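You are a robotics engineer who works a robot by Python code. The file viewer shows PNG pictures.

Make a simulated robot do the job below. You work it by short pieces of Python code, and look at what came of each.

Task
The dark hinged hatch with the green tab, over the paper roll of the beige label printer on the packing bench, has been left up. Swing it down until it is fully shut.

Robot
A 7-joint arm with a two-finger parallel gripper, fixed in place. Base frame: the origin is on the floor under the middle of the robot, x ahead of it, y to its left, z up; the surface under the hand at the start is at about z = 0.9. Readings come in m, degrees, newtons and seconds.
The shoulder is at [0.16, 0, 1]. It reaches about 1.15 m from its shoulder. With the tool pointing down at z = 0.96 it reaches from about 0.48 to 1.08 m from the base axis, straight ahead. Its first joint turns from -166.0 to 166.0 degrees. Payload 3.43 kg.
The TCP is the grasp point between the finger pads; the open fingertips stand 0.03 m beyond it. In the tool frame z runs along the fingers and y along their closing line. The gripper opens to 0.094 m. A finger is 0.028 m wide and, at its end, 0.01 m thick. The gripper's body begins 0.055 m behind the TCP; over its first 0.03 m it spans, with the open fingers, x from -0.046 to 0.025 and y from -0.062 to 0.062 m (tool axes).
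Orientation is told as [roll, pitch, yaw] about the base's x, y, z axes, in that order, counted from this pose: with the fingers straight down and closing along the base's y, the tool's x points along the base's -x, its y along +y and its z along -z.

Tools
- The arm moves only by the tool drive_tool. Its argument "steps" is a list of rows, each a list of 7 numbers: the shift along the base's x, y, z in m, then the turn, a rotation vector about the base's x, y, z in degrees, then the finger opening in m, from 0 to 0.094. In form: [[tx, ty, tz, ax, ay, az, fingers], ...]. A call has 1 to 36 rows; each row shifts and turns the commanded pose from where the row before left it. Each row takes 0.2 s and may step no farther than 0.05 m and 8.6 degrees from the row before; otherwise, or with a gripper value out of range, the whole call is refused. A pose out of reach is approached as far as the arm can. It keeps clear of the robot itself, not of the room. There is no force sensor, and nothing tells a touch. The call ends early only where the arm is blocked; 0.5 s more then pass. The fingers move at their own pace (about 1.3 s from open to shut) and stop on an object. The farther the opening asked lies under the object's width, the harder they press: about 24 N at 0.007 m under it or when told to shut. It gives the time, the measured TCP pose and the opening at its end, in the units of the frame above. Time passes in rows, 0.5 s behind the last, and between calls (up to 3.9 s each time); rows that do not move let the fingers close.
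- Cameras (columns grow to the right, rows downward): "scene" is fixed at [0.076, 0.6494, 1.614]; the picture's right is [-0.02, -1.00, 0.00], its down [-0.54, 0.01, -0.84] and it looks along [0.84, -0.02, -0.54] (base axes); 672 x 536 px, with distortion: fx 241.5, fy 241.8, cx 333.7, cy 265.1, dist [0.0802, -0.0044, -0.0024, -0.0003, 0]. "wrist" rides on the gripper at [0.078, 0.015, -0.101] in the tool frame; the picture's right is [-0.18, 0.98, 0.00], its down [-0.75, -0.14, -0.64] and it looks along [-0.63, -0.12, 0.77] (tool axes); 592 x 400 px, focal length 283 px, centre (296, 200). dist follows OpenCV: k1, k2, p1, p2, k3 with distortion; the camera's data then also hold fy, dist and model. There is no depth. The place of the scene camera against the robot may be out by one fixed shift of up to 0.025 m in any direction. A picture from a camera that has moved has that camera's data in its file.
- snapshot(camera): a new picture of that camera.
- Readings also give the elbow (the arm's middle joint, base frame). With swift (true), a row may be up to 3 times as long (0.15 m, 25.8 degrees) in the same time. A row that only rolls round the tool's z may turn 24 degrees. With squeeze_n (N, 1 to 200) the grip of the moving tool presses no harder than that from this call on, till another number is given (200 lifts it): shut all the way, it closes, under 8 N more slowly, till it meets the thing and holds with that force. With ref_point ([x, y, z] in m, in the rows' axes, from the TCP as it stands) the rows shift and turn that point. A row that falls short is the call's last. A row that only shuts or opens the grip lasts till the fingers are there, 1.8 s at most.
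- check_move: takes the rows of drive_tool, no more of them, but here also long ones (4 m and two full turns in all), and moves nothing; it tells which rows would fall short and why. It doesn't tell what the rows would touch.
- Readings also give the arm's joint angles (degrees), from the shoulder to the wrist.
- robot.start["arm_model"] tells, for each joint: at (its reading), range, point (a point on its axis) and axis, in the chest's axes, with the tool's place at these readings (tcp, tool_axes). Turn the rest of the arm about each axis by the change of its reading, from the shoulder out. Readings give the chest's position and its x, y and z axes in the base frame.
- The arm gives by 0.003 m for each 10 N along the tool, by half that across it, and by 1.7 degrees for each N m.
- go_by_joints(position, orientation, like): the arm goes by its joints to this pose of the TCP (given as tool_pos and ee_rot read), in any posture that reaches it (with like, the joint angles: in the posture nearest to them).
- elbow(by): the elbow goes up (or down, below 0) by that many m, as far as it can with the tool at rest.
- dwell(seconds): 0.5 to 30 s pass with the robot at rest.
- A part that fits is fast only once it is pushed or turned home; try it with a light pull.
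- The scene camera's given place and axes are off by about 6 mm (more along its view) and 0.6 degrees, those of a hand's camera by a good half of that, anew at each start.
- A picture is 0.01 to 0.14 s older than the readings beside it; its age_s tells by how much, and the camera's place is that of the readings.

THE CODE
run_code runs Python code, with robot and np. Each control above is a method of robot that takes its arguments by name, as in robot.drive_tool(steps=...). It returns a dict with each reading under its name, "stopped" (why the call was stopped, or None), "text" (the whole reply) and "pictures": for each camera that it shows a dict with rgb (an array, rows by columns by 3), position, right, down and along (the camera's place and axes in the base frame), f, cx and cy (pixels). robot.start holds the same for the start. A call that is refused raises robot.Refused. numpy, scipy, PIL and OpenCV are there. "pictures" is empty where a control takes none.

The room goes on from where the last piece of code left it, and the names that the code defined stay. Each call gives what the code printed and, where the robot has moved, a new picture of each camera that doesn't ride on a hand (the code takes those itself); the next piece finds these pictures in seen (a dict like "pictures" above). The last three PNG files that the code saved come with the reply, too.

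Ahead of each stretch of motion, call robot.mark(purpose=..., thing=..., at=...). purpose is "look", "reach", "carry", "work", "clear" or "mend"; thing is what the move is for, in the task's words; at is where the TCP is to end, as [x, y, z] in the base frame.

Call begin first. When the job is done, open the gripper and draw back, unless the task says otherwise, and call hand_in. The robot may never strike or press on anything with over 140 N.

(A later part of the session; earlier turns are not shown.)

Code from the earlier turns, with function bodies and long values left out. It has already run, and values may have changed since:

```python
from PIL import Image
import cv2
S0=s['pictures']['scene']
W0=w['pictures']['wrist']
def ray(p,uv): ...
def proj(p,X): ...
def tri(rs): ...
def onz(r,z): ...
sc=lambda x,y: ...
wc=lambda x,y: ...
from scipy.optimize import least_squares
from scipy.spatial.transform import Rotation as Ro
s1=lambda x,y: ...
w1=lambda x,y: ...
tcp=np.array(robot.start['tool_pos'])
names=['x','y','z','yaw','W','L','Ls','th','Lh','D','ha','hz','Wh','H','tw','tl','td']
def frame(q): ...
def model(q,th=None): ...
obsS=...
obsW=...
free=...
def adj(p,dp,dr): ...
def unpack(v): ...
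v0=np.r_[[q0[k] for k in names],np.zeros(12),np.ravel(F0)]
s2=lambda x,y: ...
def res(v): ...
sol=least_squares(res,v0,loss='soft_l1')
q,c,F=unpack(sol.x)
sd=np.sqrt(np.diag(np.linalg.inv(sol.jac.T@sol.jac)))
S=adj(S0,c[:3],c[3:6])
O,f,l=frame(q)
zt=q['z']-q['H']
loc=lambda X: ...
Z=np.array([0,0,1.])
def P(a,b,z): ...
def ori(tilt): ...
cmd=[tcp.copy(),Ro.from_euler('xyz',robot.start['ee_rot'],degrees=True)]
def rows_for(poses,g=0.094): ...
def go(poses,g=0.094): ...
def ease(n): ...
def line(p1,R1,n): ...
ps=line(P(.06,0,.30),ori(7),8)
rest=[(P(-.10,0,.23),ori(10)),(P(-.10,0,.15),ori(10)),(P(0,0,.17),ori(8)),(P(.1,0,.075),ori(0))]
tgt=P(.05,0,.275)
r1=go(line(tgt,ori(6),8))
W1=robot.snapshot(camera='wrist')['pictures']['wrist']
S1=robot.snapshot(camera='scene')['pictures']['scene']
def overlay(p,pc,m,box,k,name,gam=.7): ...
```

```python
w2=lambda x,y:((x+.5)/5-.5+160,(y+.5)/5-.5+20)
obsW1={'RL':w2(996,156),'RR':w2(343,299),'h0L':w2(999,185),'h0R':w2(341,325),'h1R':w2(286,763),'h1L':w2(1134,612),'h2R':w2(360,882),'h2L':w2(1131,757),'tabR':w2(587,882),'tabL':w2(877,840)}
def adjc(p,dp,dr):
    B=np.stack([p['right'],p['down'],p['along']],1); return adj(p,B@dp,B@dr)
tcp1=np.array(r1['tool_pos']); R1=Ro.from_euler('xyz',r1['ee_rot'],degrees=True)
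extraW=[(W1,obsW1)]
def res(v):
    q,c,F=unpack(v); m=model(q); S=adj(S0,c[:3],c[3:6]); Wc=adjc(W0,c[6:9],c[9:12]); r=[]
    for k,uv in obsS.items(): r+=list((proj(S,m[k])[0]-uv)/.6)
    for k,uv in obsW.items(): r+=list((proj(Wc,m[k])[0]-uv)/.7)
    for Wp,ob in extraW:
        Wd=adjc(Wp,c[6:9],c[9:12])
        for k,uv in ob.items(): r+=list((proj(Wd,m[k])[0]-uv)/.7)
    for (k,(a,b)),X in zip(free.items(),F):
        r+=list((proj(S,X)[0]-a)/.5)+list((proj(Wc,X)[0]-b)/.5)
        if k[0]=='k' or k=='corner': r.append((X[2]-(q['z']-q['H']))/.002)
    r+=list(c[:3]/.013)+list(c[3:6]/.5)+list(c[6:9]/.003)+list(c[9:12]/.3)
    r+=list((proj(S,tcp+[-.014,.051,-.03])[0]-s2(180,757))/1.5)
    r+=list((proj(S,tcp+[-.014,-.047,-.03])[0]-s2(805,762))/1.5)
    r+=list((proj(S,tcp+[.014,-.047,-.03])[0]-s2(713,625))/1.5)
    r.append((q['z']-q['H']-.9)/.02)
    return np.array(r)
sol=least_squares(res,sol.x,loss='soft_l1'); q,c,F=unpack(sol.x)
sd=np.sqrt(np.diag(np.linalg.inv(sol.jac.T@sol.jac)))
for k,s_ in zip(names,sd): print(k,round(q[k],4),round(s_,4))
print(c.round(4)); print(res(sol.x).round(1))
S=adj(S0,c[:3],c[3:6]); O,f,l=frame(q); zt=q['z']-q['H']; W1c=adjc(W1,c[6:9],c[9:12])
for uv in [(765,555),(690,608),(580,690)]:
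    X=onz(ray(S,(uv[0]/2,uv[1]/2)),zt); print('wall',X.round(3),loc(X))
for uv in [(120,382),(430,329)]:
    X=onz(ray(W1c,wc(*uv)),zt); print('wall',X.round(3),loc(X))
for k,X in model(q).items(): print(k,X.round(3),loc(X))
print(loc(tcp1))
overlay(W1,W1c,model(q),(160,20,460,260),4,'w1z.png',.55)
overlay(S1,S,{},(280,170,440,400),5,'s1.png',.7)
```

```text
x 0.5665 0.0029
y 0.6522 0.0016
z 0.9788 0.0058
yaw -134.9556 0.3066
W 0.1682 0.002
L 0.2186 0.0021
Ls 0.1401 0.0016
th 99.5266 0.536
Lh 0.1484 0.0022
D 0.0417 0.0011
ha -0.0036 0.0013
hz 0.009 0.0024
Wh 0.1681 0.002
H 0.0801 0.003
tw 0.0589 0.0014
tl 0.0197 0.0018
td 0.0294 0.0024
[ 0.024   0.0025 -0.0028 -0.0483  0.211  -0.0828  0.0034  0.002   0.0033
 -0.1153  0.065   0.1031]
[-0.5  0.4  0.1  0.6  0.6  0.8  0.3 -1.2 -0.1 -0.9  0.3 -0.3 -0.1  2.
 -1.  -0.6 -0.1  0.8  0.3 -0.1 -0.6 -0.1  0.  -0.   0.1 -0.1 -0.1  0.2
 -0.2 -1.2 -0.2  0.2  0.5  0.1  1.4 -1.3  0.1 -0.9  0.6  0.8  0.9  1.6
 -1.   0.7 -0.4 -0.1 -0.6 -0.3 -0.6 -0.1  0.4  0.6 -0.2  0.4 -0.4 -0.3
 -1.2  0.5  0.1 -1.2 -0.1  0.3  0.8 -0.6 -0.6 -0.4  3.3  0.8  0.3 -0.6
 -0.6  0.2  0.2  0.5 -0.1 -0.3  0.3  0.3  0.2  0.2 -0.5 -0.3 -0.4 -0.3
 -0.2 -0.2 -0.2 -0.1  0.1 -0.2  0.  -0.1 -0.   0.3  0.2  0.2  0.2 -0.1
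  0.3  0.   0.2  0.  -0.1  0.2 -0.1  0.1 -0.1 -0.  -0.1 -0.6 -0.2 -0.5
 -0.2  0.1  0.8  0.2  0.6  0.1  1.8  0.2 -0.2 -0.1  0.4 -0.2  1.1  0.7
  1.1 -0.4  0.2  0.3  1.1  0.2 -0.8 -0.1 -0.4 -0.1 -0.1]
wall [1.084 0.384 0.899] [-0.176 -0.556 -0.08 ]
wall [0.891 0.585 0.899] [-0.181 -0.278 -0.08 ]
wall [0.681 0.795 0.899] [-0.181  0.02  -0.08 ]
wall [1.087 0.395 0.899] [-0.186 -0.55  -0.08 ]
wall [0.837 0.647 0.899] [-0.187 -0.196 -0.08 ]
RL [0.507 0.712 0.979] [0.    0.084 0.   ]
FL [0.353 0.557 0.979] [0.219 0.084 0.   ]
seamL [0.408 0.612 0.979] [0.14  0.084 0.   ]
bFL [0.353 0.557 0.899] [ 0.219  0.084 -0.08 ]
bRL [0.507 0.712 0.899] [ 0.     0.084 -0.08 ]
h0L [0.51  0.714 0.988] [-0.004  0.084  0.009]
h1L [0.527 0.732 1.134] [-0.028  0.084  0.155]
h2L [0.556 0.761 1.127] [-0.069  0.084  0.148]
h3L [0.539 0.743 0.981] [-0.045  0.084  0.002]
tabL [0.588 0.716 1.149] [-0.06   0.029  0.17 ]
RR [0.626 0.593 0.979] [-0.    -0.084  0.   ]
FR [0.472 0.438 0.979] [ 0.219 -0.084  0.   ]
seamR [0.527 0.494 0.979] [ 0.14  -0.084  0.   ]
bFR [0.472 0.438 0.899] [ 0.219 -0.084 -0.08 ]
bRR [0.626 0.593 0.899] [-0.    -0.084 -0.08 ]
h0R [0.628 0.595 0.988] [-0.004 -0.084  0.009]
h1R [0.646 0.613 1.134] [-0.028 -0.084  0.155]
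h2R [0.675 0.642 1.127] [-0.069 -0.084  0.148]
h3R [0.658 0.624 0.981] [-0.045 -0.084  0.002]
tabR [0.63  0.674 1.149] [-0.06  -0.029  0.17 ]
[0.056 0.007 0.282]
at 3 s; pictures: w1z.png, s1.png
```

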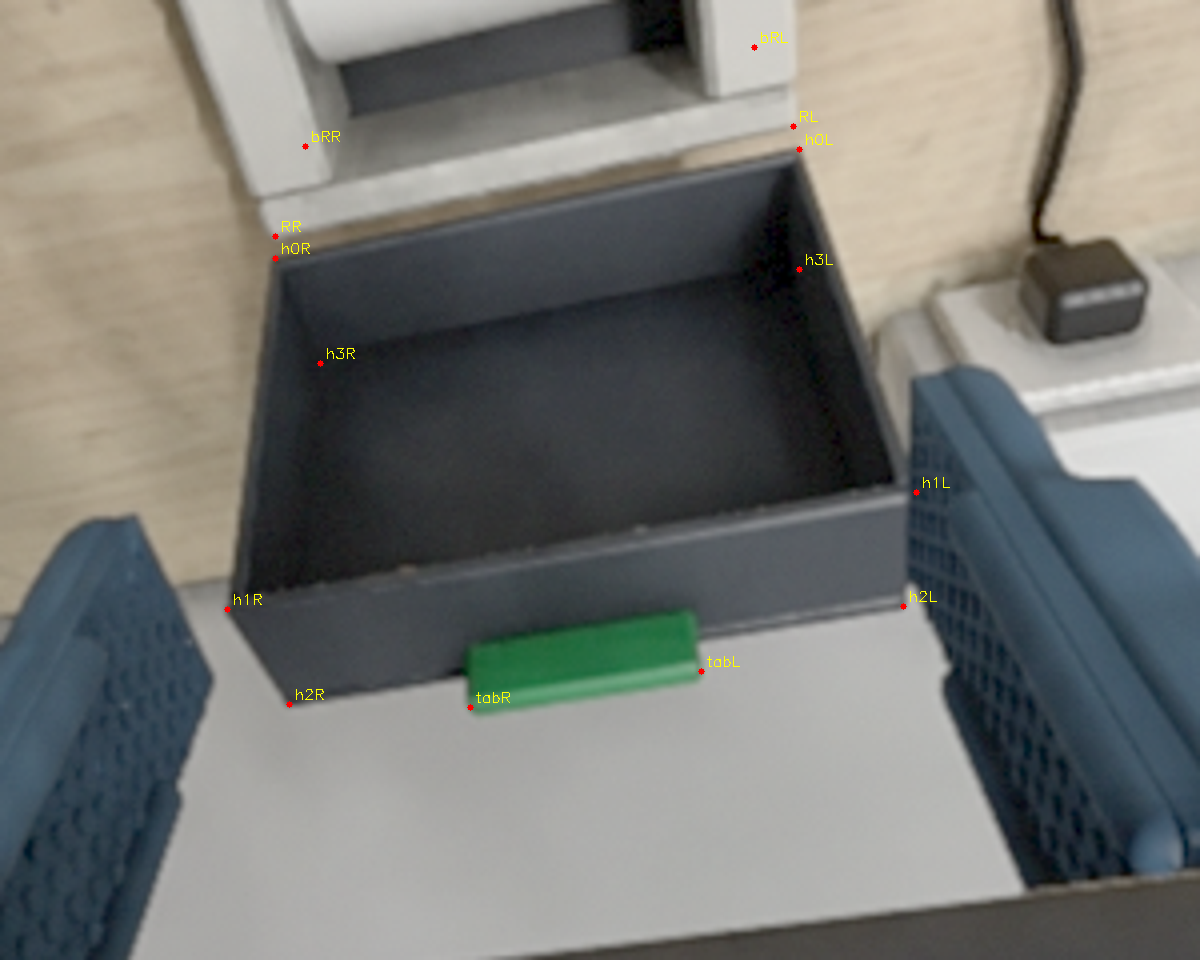

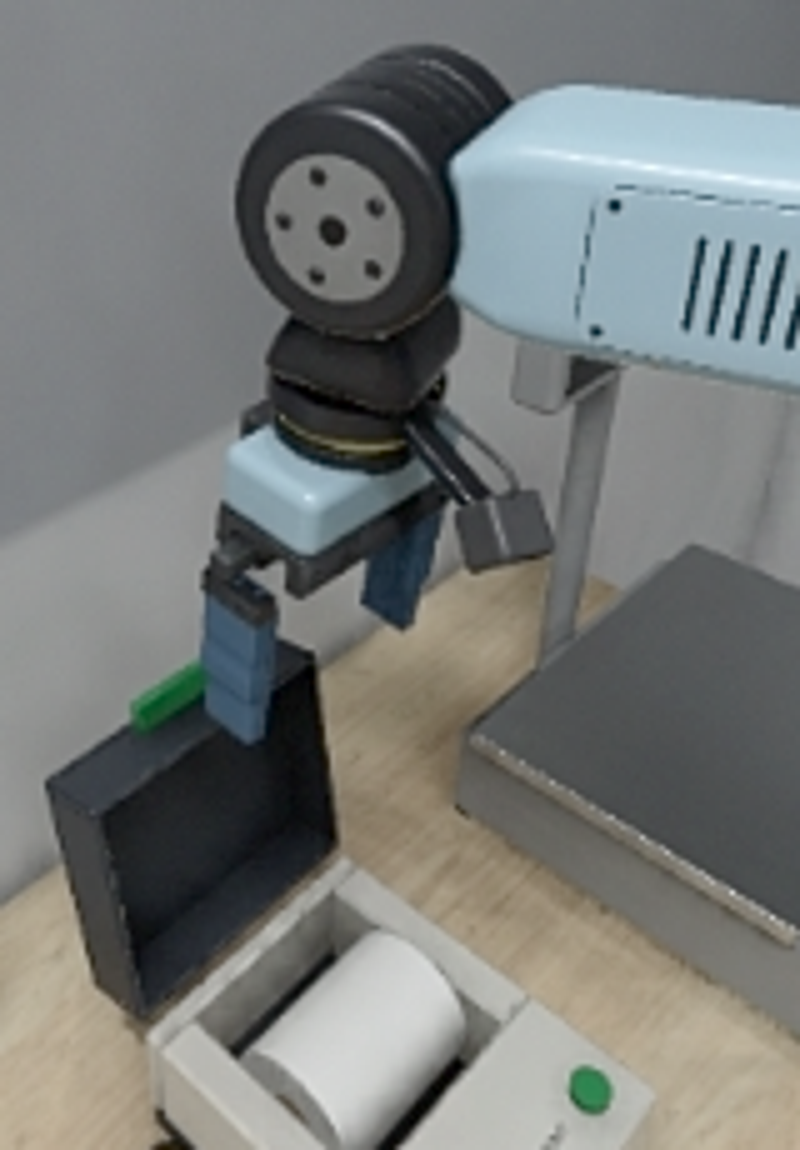

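```python
def tcp_from_corner(a,z,tilt):
    R=ori(tilt); xt=R.apply([-1,0,0]); zt_=R.apply([0,0,-1])
    return P(a,0,z)-.014*xt-.03*zt_, R
pe,Re=tcp_from_corner(-.088,.122,10)
p0=cmd[0]; c1=P(-.085,0,.262); c2=P(-.104,0,.262)
tt=np.linspace(0,1,400)[:,None]
B=(1-tt)**3*p0+3*(1-tt)**2*tt*c1+3*(1-tt)*tt**2*c2+tt**3*pe
sl=np.r_[0,np.cumsum(np.linalg.norm(np.diff(B,axis=0),axis=1))]; sl/=sl[-1]
rv=(Re*cmd[1].inv()).as_rotvec()
v=np.array([1,2,2.6,2.6,2.6,2.3,2,1.7,1.3,.7]); ts=np.cumsum(v)/v.sum()
ps=[(np.array([np.interp(t,sl,B[:,i]) for i in range(3)]),Ro.from_rotvec(rv*min(1,t*1.4))*cmd[1]) for t in ts]
for p,R in ps: print(loc(p),loc(p+R.apply([-.014,0,-.03])))
print(robot.check_move(steps=rows_for(ps))['text'])
robot.mark(purpose='reach',thing='dark hinged hatch of the label printer',at=pe.tolist())
r2=go(ps); print(cmd[0])
W2=robot.snapshot(camera='wrist')['pictures']['wrist']; S2=robot.snapshot(camera='scene')['pictures']['scene']
overlay(W2,adjc(W2,c[6:9],c[9:12]),model(q),(0,0,592,400),2,'w1.png')
overlay(S2,S,{},(260,200,420,420),5,'s1.png',.7)
```

```text
[0.044 0.004 0.28 ] [0.054 0.004 0.248]
[0.018 0.003 0.276] [0.029 0.003 0.245]
[-0.015  0.002  0.271] [-0.005  0.002  0.24 ]
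[-0.047  0.001  0.264] [-0.038  0.001  0.232]
[-0.077  0.001  0.25 ] [-0.068  0.001  0.218]
[-0.093  0.     0.226] [-0.085  0.     0.194]
[-0.098  0.     0.201] [-0.089  0.     0.169]
[-0.098  0.     0.179] [-0.089  0.     0.148]
[-0.097  0.     0.163] [-0.089  0.     0.131]
[-0.097 -0.     0.154] [-0.088 -0.     0.122]
every row is in reach
time_s: 5.2
tool_pos: [0.6347, 0.7231, 1.1342]
ee_rot: [-0.2, -10.0, 44.8]
gripper_width: 0.0942
joint angles: [-56.5, 45.4, 2.1, 47.7, -3.9, 77.2, 13.3]
elbow: [0.3728, 0.3207, 1.3198]
joints allow a turn about the tool's z of: [170.0, -200.0]
chest position: [0.1604, -0.0012, 0.9983]
chest axes: [[1.0, 0.0, -0.0006], [0.0, 1.0, -0.0001], [0.0006, 0.0001, 1.0]]
[0.63470882 0.72055873 1.13279212]
at 5 s; pictures: scene, w1.png, s1.png
```

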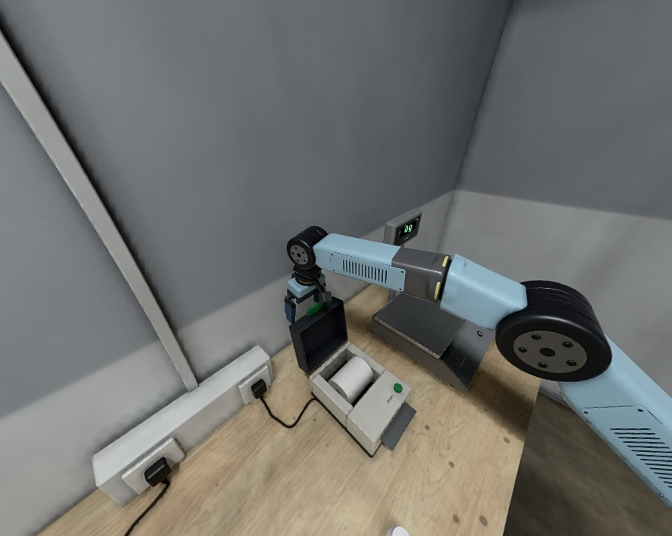

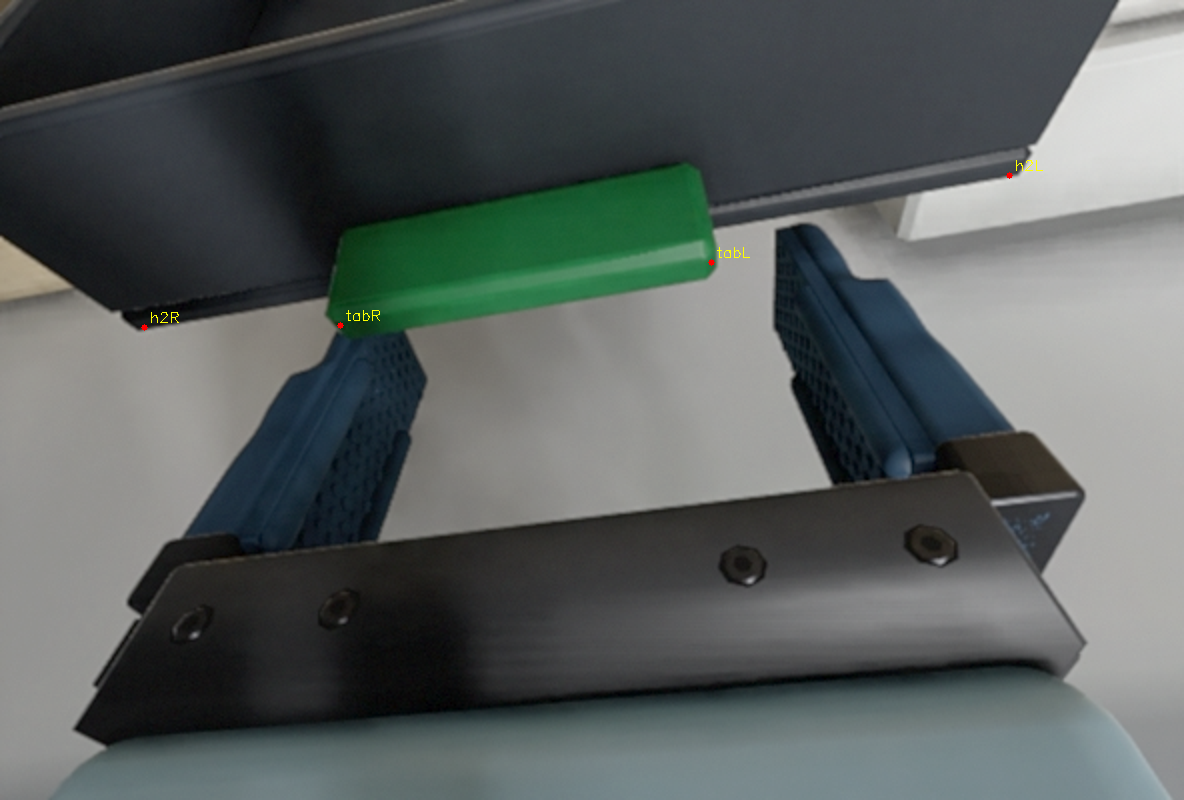

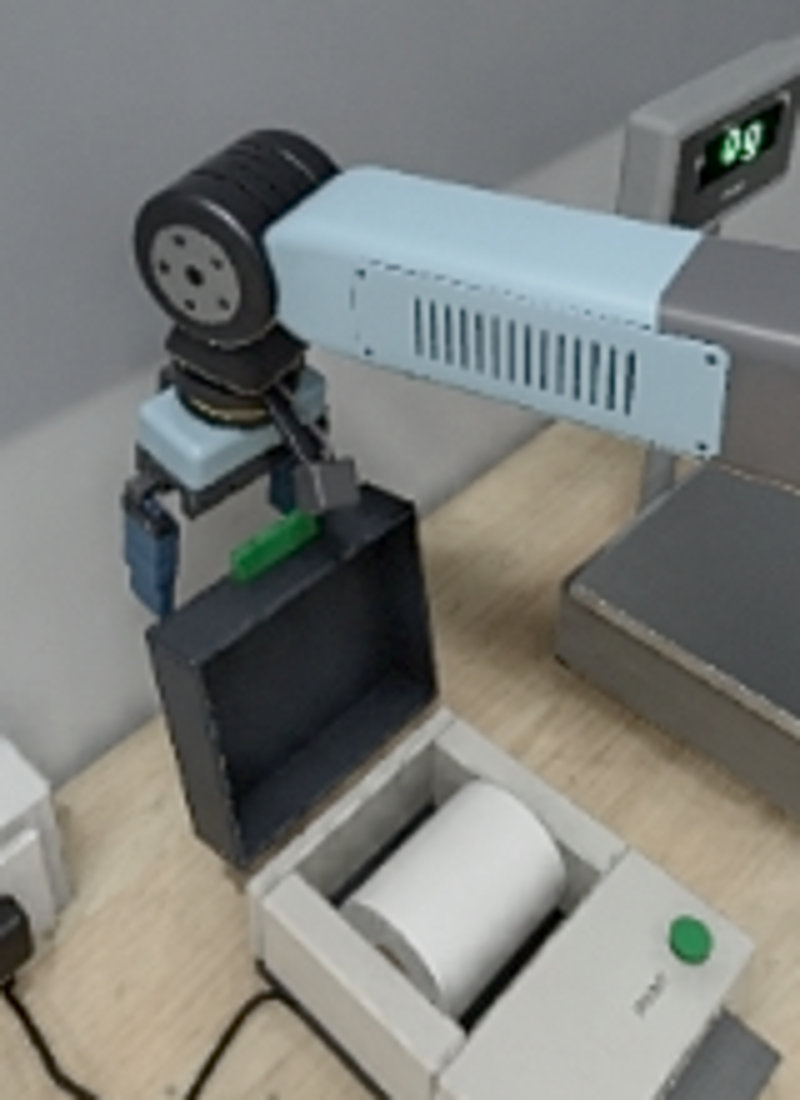

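```python
extraW.append((W2,{'h2R':wc(140,330),'h2L':wc(1018,176),'tabR':wc(336,324),'tabL':wc(717,258)}))
sol=least_squares(res,sol.x,loss='soft_l1'); q,c,F=unpack(sol.x)
sd=np.sqrt(np.diag(np.linalg.inv(sol.jac.T@sol.jac)))
print({k:(round(q[k],4),round(s_,4)) for k,s_ in zip(names,sd)})
O,f,l=frame(q); S=adj(S0,c[:3],c[3:6])
hinge=np.array([-.005,.003]); rho=.128; off=q['D']+.001-.003
def corner(th,extra=0):
    t=np.radians(th); return hinge+rho*np.array([np.cos(t),np.sin(t)])+(off+extra)*np.array([-np.sin(t),np.cos(t)])
ths=[104.5,101,96,90,82,73,64,55,46,37,29,21,14,8,4,1,-1,-2.2]
ps=[]
for th in ths:
    a,z=corner(th); ps.append(tcp_from_corner(a,z,10*np.clip((th-8)/80,0,1)))
print(loc(cmd[0])); 
for p,R in ps: print(loc(p))
chk=robot.check_move(steps=rows_for(ps))['text']; print(chk)
assert 'every row' in chk and abs(q['z']-.979)<.008
robot.mark(purpose='work',thing='dark hinged hatch of the label printer',at=ps[-1][0].tolist())
r3=go(ps); print(cmd[0], np.array(r3['tool_pos'])-cmd[0])
W3=robot.snapshot(camera='wrist')['pictures']['wrist']; S3=robot.snapshot(camera='scene')['pictures']['scene']
qc=dict(q,ha=0.,hz=.001)
overlay(W3,adjc(W3,c[6:9],c[9:12]),model(qc,0),(0,0,592,400),2,'w1.png')
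overlay(S3,S,{},(290,310,430,470),7,'s1.png',.7)
```

```text
{'x': (np.float64(0.566), np.float64(0.0016)), 'y': (np.float64(0.6524), np.float64(0.0012)), 'z': (np.float64(0.9808), np.float64(0.0039)), 'yaw': (np.float64(-134.9828), np.float64(0.201)), 'W': (np.float64(0.1674), np.float64(0.0012)), 'L': (np.float64(0.2179), np.float64(0.0014)), 'Ls': (np.float64(0.1397), np.float64(0.0013)), 'th': (np.float64(99.3283), np.float64(0.4497)), 'Lh': (np.float64(0.148), np.float64(0.0019)), 'D': (np.float64(0.0419), np.float64(0.0007)), 'ha': (np.float64(-0.0035), np.float64(0.0013)), 'hz': (np.float64(0.009), np.float64(0.0023)), 'Wh': (np.float64(0.1672), np.float64(0.001)), 'H': (np.float64(0.0796), np.float64(0.0029)), 'tw': (np.float64(0.0587), np.float64(0.0009)), 'tl': (np.float64(0.0195), np.float64(0.0009)), 'td': (np.float64(0.0288), np.float64(0.0012))}
[-0.097 -0.     0.152]
[-0.084  0.     0.149]
[-0.077  0.     0.153]
[-0.067  0.     0.158]
[-0.053  0.     0.163]
[-0.036  0.     0.167]
[-0.015 -0.     0.169]
[ 0.005 -0.     0.167]
[0.025 0.    0.162]
[0.044 0.    0.154]
[ 0.061 -0.     0.143]
[0.075 0.    0.131]
[ 0.087 -0.     0.116]
[ 0.096 -0.     0.103]
[ 0.102 -0.     0.09 ]
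[ 0.106 -0.     0.082]
[0.108 0.    0.075]
[ 0.11  -0.     0.071]
[ 0.11  -0.     0.068]
every row is in reach
time_s: 9.0
tool_pos: [0.4879, 0.5752, 1.0583]
ee_rot: [-0.1, -0.1, 45.0]
gripper_width: 0.0942
joint angles: [-58.6, 25.1, 2.3, 92.5, -1.2, 62.2, 16.3]
elbow: [0.2887, 0.2142, 1.4307]
joints allow a turn about the tool's z of: [210.0, -240.0]
chest position: [0.1601, -0.0015, 0.9984]
chest axes: [[1.0, 0.0, -0.0003], [0.0, 1.0, 0.0002], [0.0003, -0.0002, 1.0]]
[0.48791915 0.574319   1.04872615] [-1.91520840e-05  8.80997299e-04  9.57385438e-03]
at 9 s; pictures: scene, w1.png, s1.png
```

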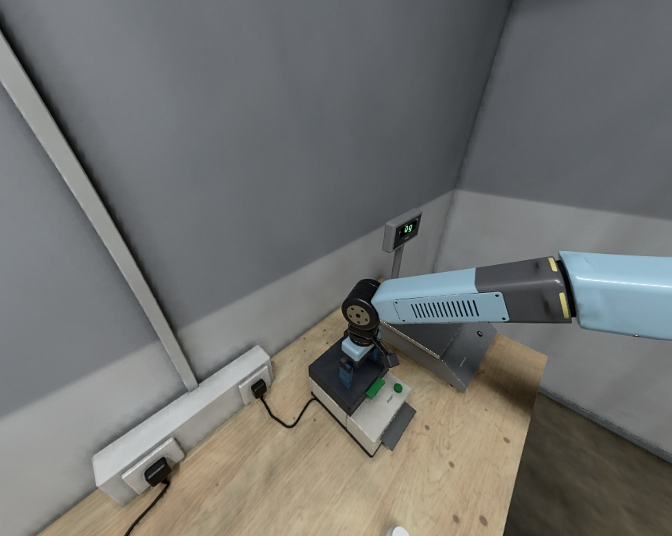

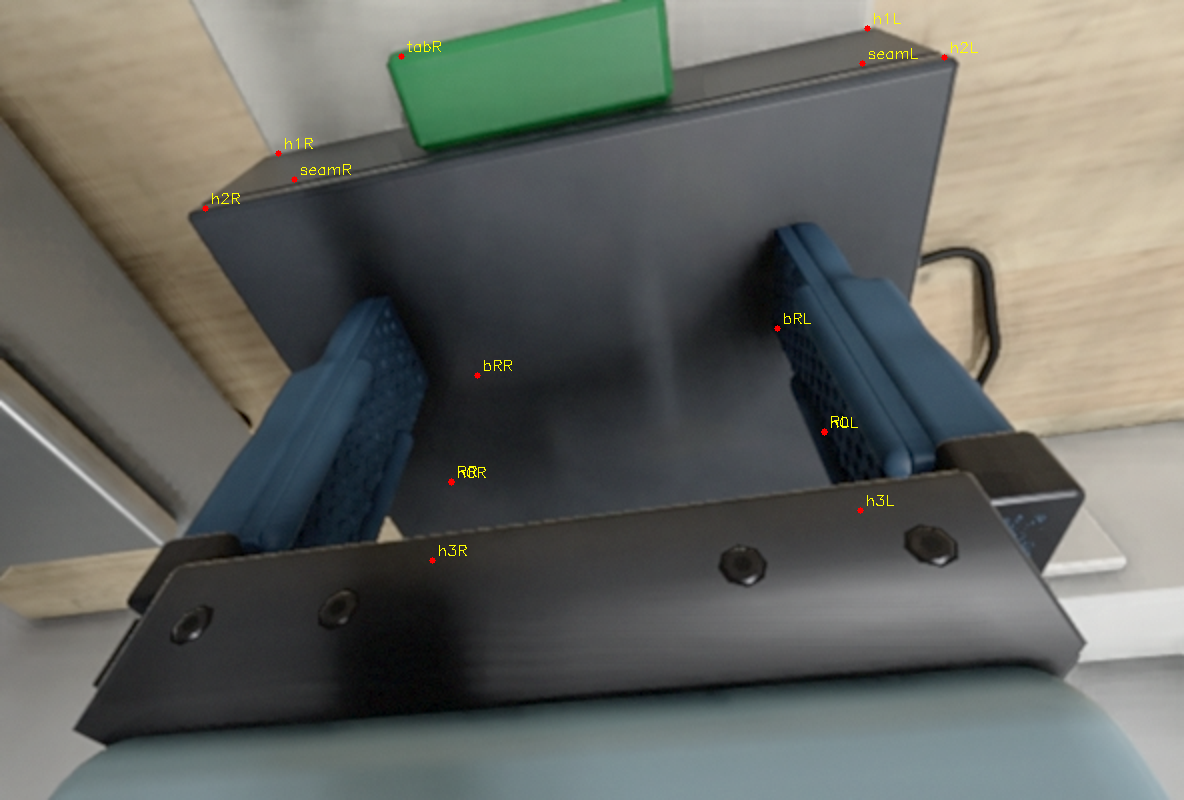

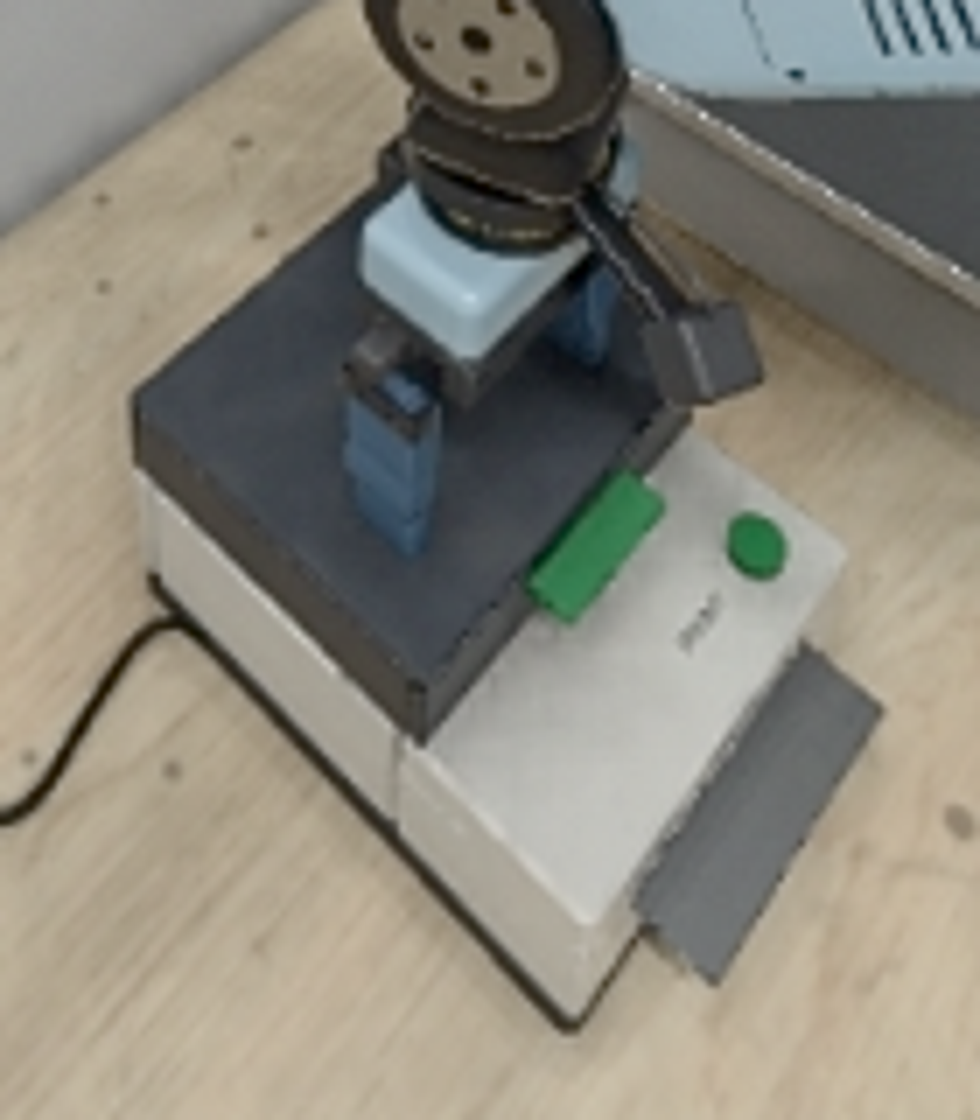

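```python
overlay(W3,W3,{},(80,40,200,160),9,'a.png',.6)
overlay(W3,W3,{},(390,0,510,110),9,'b.png',.6)
overlay(S3,S,{k:v for k,v in model(dict(qc,D=.045),0).items() if k in('h0L','h1L','h2L','h3L','h1R','FL','FR','bFL')},(300,350,400,440),12,'s1.png',.6)
```

```text
at 9 s; pictures: a.png, b.png, s1.png
```

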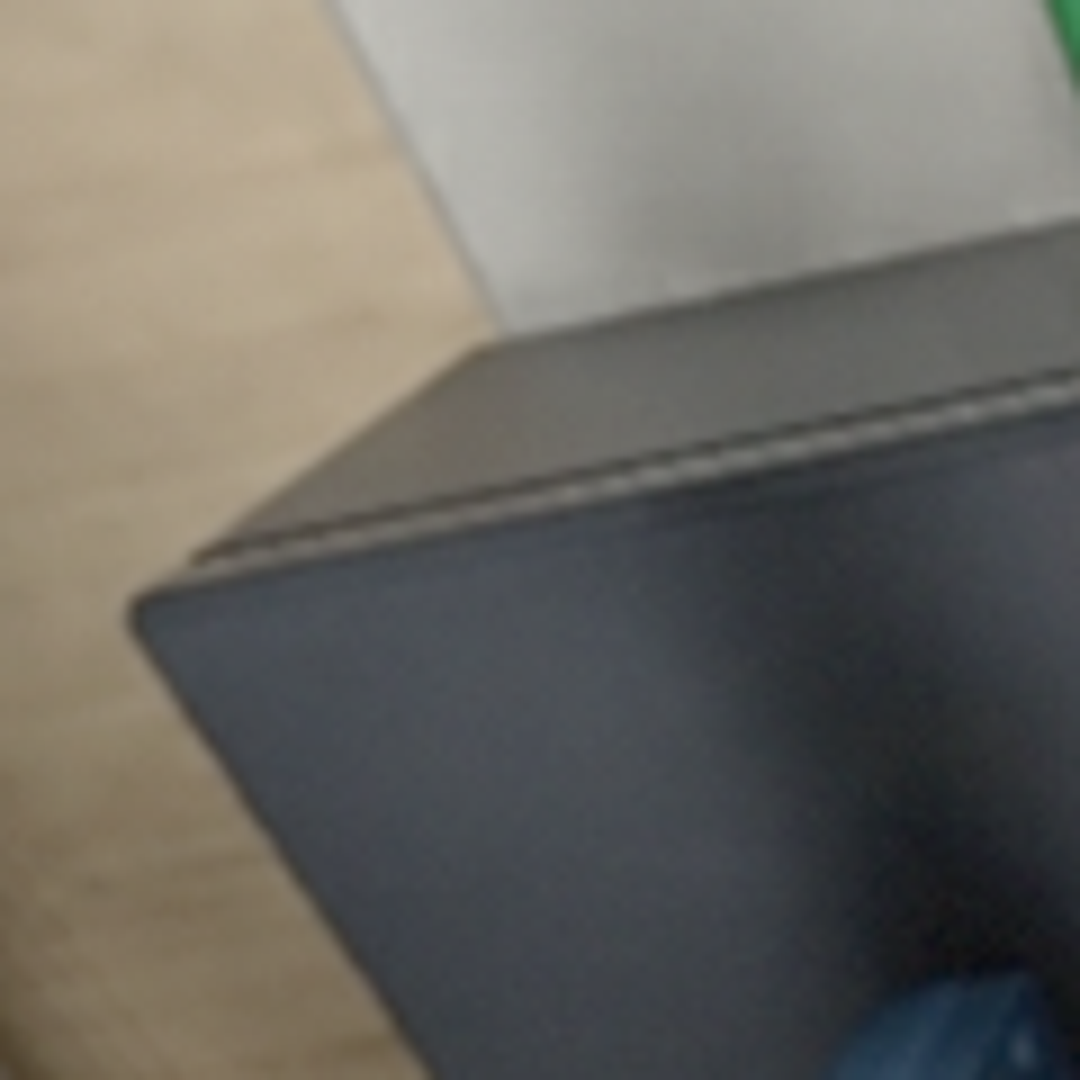

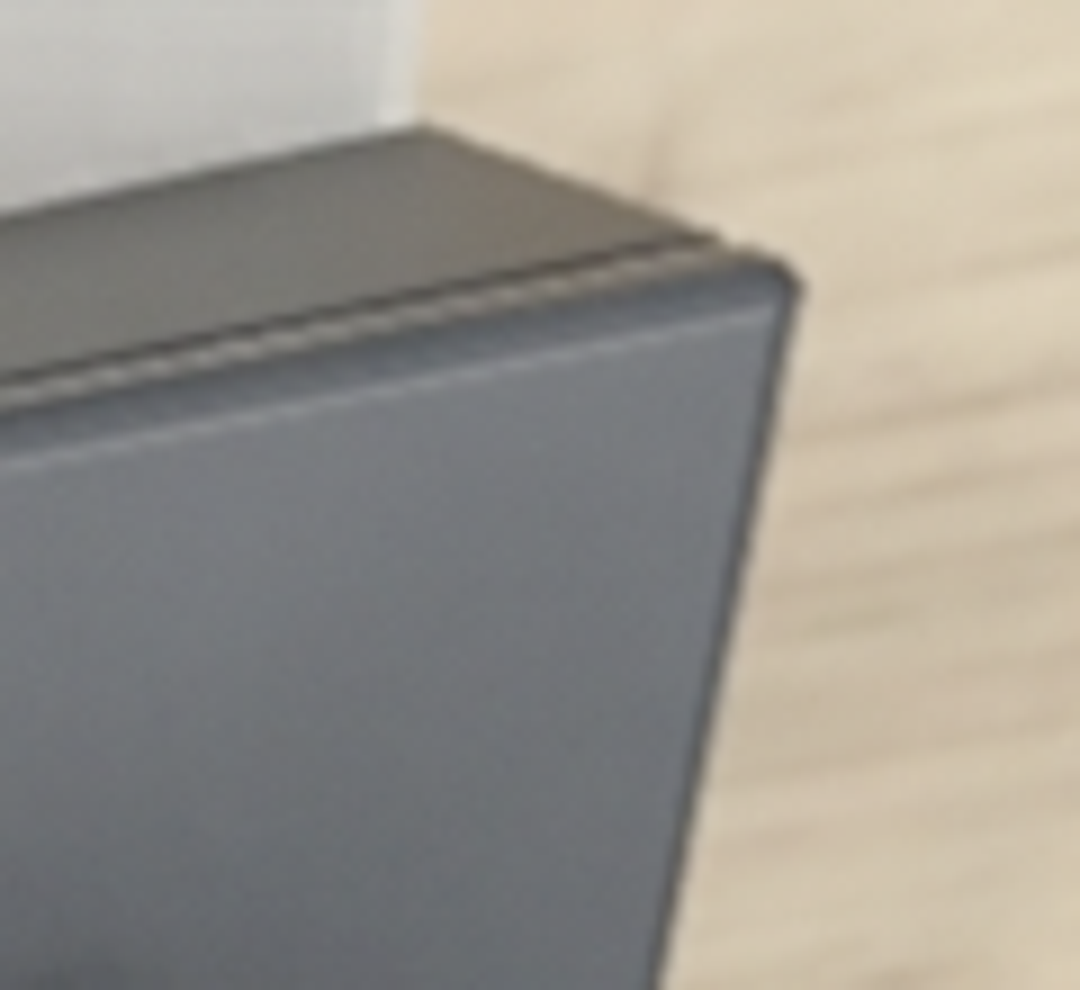

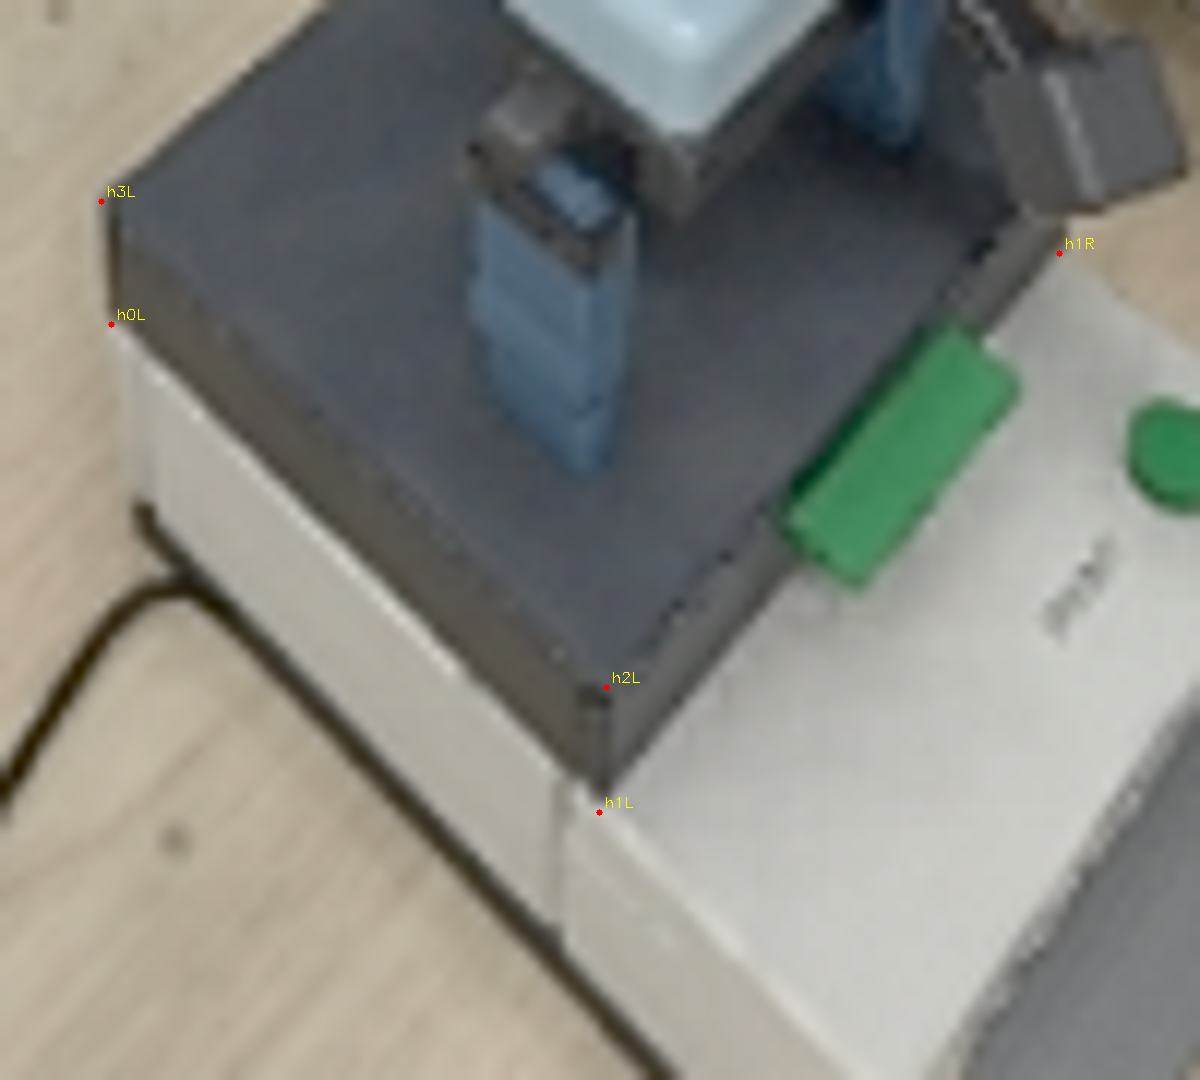

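```python
from scipy.ndimage import map_coordinates
def avg(cam,n=6): return np.mean([robot.snapshot(camera=cam)['pictures'][cam]['rgb'].astype(float) for _ in range(n)],0)
def side(img,b=None):
    b=q['W']/2 if b is None else b
    A=np.arange(-.02,.24,.00025); Zs=np.arange(.07,-.10,-.00025)
    aa,zz=np.meshgrid(A,Zs); X=O+aa[...,None]*f+b*l+zz[...,None]*Z
    uv=proj(S,X.reshape(-1,3)); out=np.stack([map_coordinates(img[...,k],[uv[:,1],uv[:,0]],order=3).reshape(aa.shape) for k in range(3)],-1)
    return A,Zs,out
def edge(A,Zs,out,a0,a1,z0,z1,sgn):
    g=out.mean(-1); ia=np.where((A>a0)&(A<a1))[0]; iz=np.where((Zs>z0)&(Zs<z1))[0]
    d=np.gradient(g,axis=0)[np.ix_(iz,ia)]*sgn; w=np.clip(d-.5*d.max(0),0,None); z=(w*Zs[iz,None]).sum(0)/w.sum(0)
    k=np.polyfit(A[ia],z,1); return round(np.degrees(k[0]),2),np.round(np.polyval(k,[a0,a1]),4)
I3=avg('scene'); A,Zs,o3=side(I3); _,_,o0=side(S0['rgb'].astype(float))
print('hatch lower edge',edge(A,Zs,o3,.012,.135,-.01,.018,1))
print('base edge',edge(A,Zs,o3,.04,.20,-.085,-.06,-1))
Image.fromarray(np.clip(255*(np.clip(np.vstack([o3,o0]),0,255)/255)**.7,0,255).astype(np.uint8)).save('side.png')
W3c=adjc(W3,c[6:9],c[9:12])
for nm,uvw,uvs in [('h1L',((425+.5)/9-.5+390,(122+.5)/9-.5),((603+.5)/12-.5+300,(799+.5)/12-.5+350))]:
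    X,e=tri([ray(W3c,uvw),ray(S,uvs)]); print(nm,loc(X),e)
```

```text
hatch lower edge (np.float64(-0.35), array([0.0045, 0.0037]))
base edge (np.float64(-0.78), array([-0.0622, -0.0644]))
h1L [0.149 0.083 0.006] [np.float64(0.00016844374343654293), np.float64(0.00016844374343645216)]
at 9 s; pictures: side.png
```

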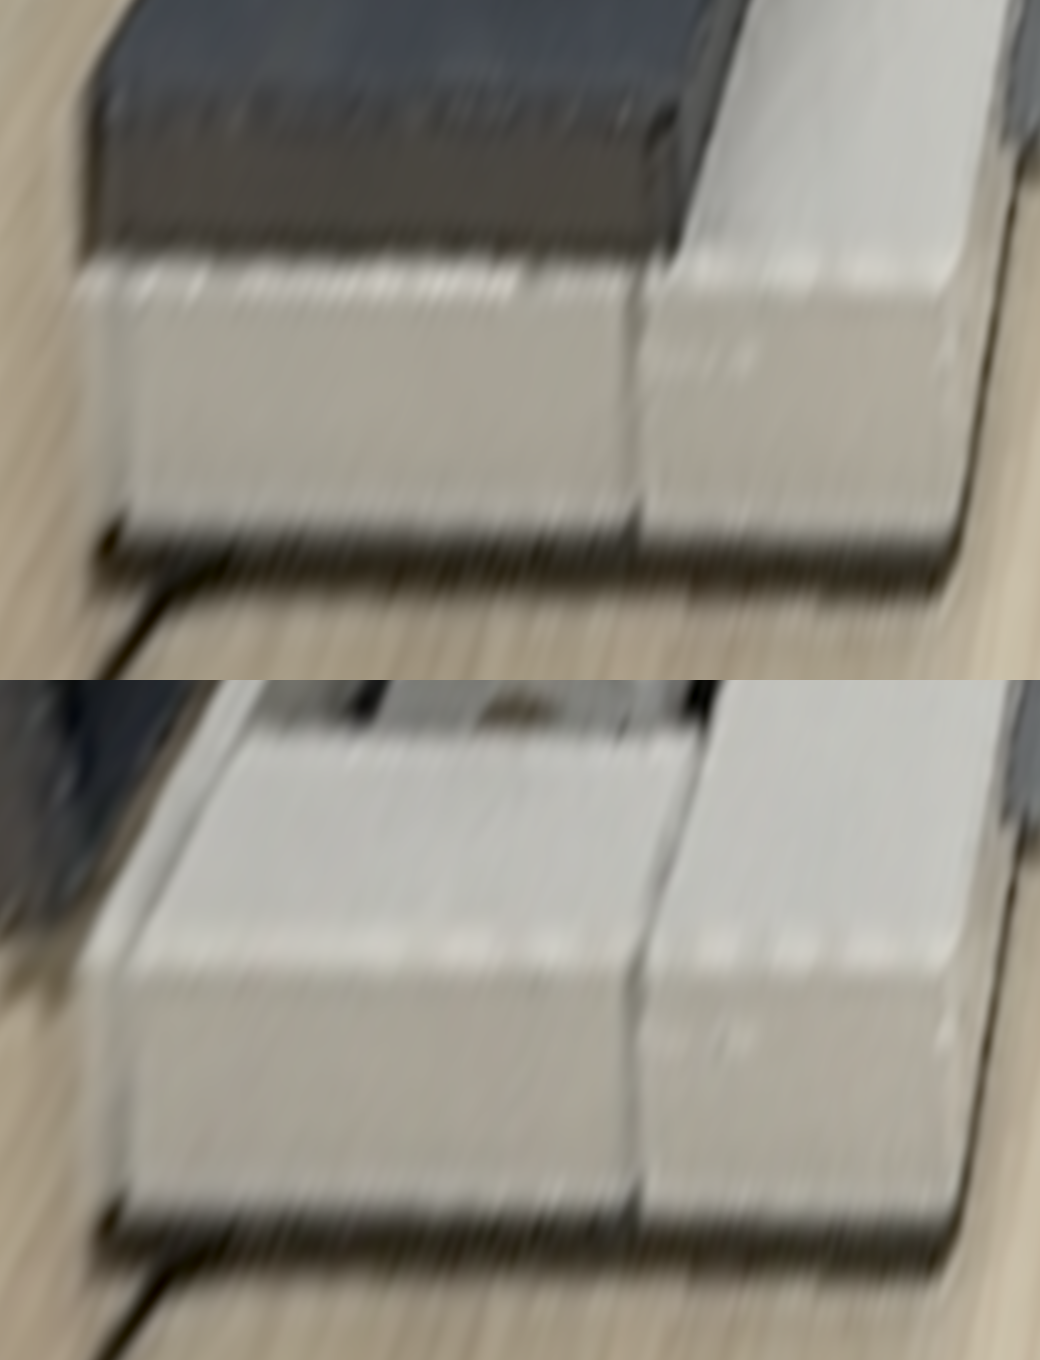

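```python
tgt=P(.15,0,.24)
robot.mark(purpose='clear',thing='dark hinged hatch of the label printer',at=tgt.tolist())
p0=cmd[0]; c1=p0+Z*.09
ps=[((1-t)**2*p0+2*t*(1-t)*c1+t*t*tgt,cmd[1]) for t in ease(6)]
r4=go(ps)
I4=avg('scene'); A,Zs,o4=side(I4)
print('hatch lower edge',edge(A,Zs,o4,.012,.135,-.01,.018,1))
print('base edge',edge(A,Zs,o4,.04,.20,-.085,-.06,-1))
Image.fromarray(np.clip(255*(np.clip(np.vstack([o4,o3]),0,255)/255)**.7,0,255).astype(np.uint8)).save('side.png')
W4=robot.snapshot(camera='wrist')['pictures']['wrist']; S4=robot.snapshot(camera='scene')['pictures']['scene']
overlay(W4,adjc(W4,c[6:9],c[9:12]),model(dict(qc,hz=.0045),0),(0,0,592,400),2,'w1.png')
overlay(S4,S,{},(290,310,430,470),7,'s1.png',.7)
```

```text
time_s: 10.7
tool_pos: [0.4582, 0.545, 1.2239]
ee_rot: [0.1, 0.1, 45.0]
gripper_width: 0.0942
joint angles: [-58.4, 15.9, 3.8, 84.4, -1.1, 79.7, 17.2]
elbow: [0.2505, 0.1529, 1.4653]
joints allow a turn about the tool's z of: [160.0, -200.0]
chest position: [0.1603, -0.0012, 0.9984]
chest axes: [[1.0, 0.0, -0.0005], [0.0, 1.0, -0.0001], [0.0005, 0.0001, 1.0]]
hatch lower edge (np.float64(-0.42), array([0.0047, 0.0038]))
base edge (np.float64(-0.78), array([-0.0621, -0.0643]))
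at 11 s; pictures: scene, side.png, w1.png, s1.png
```

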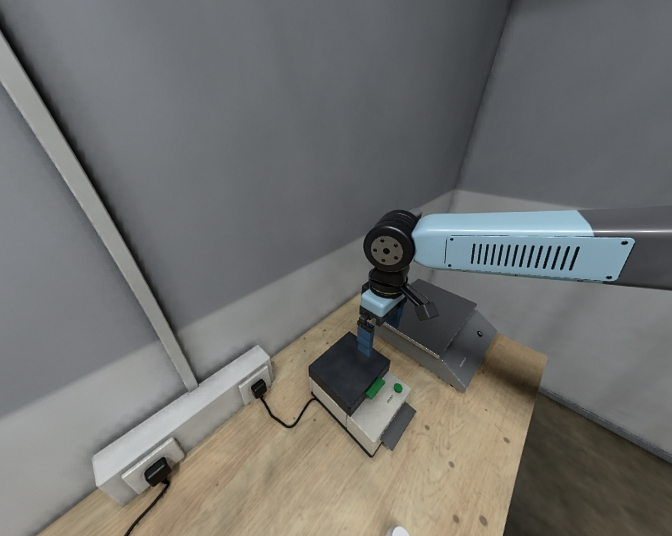

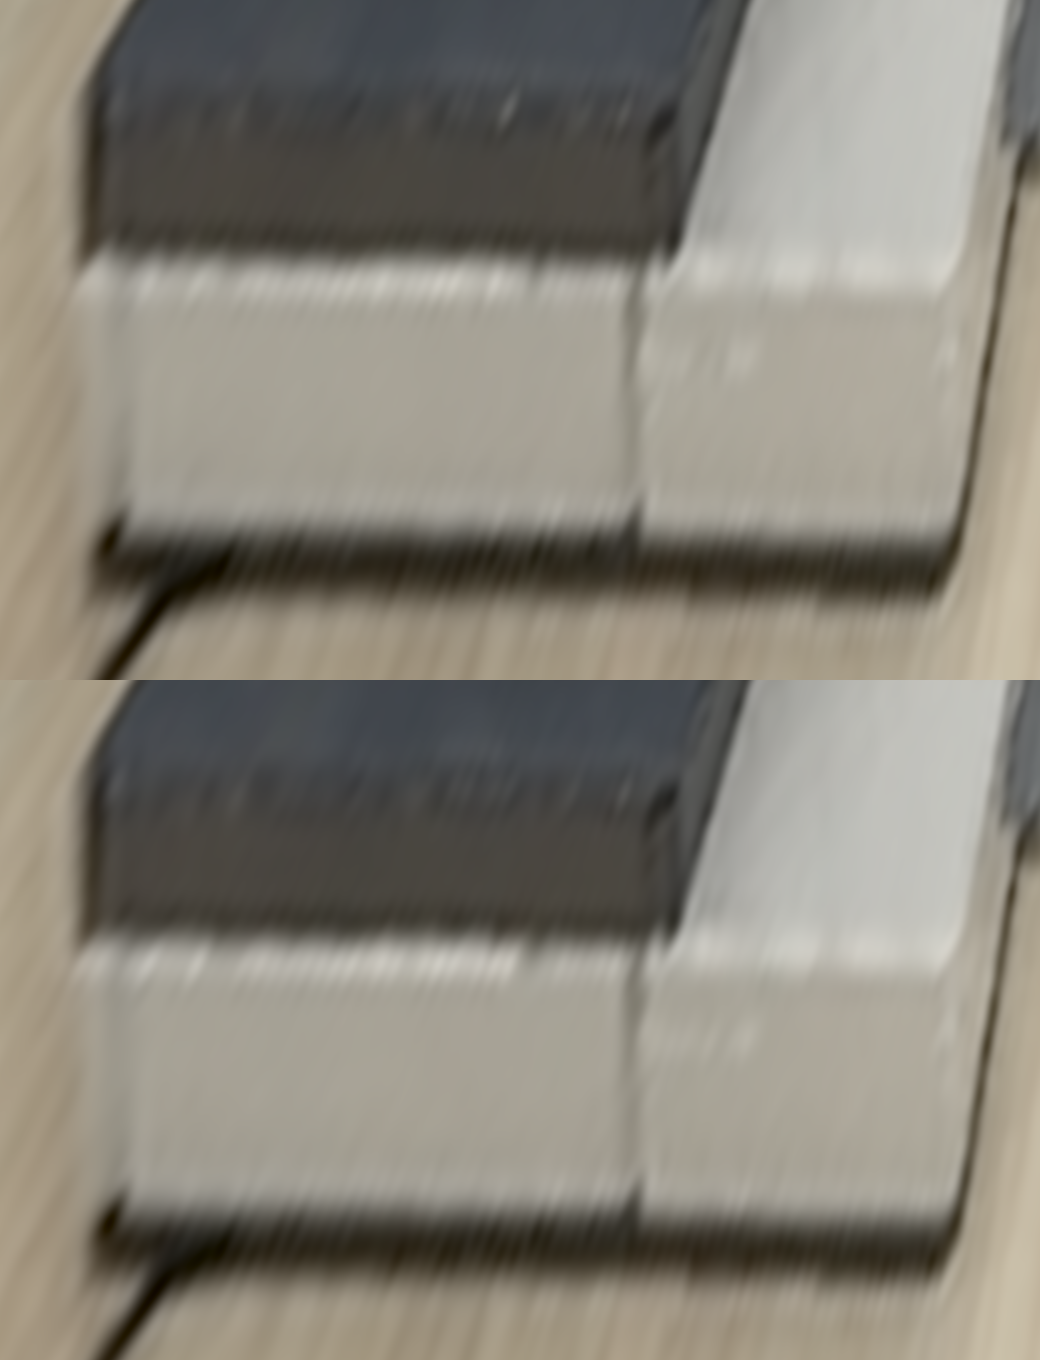

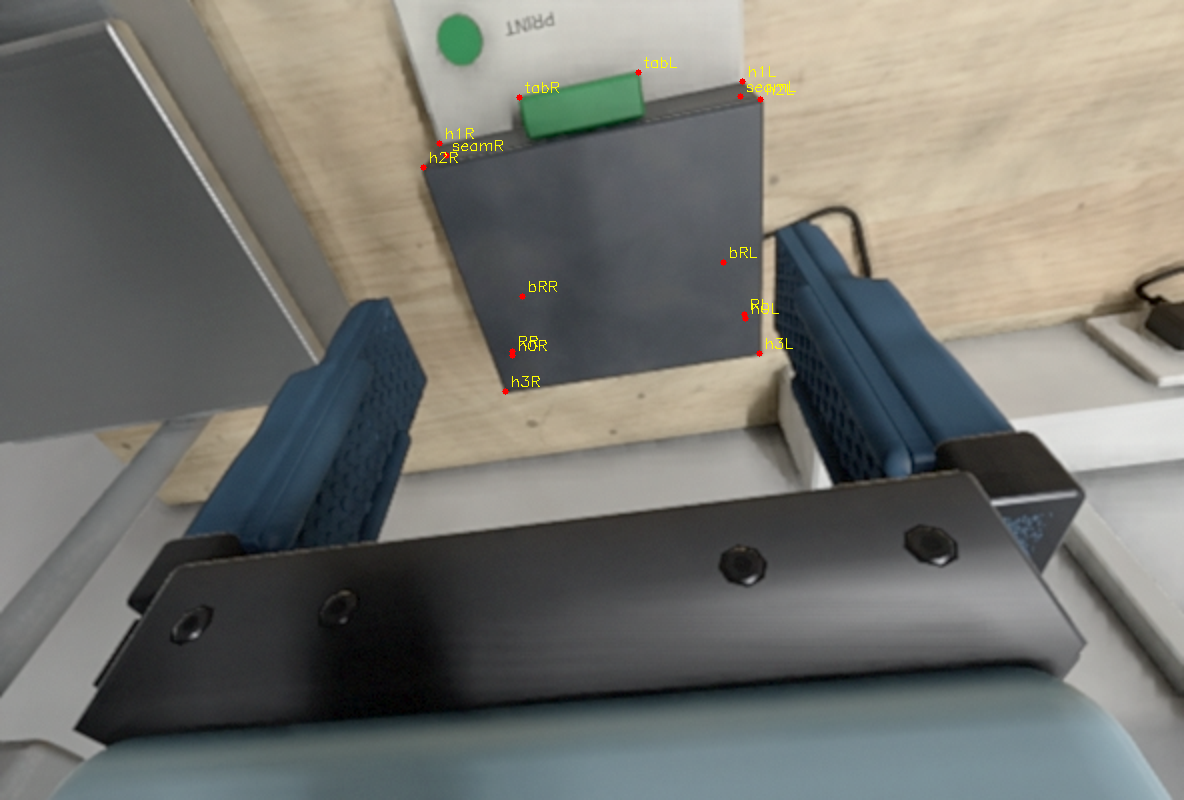

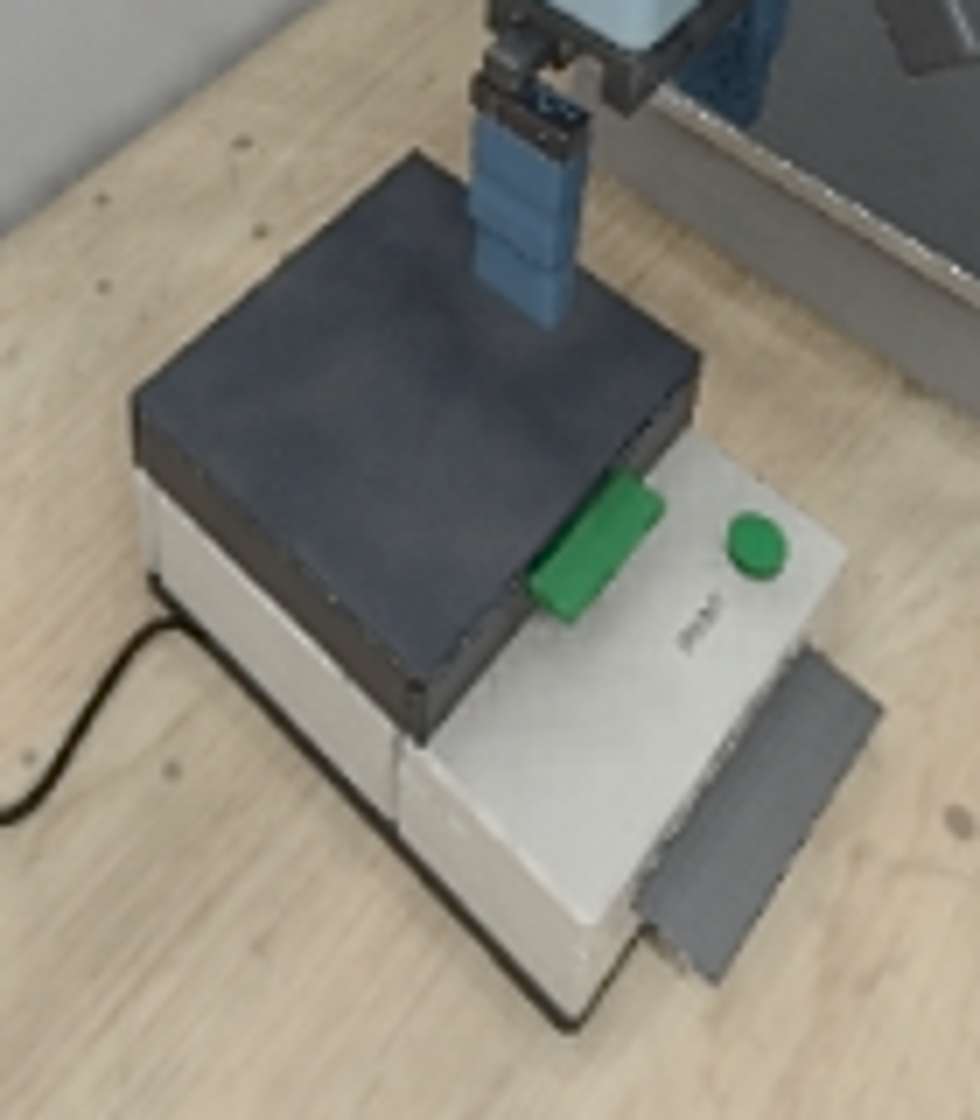

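Request:
hand_in()

```text
Handed in.
```

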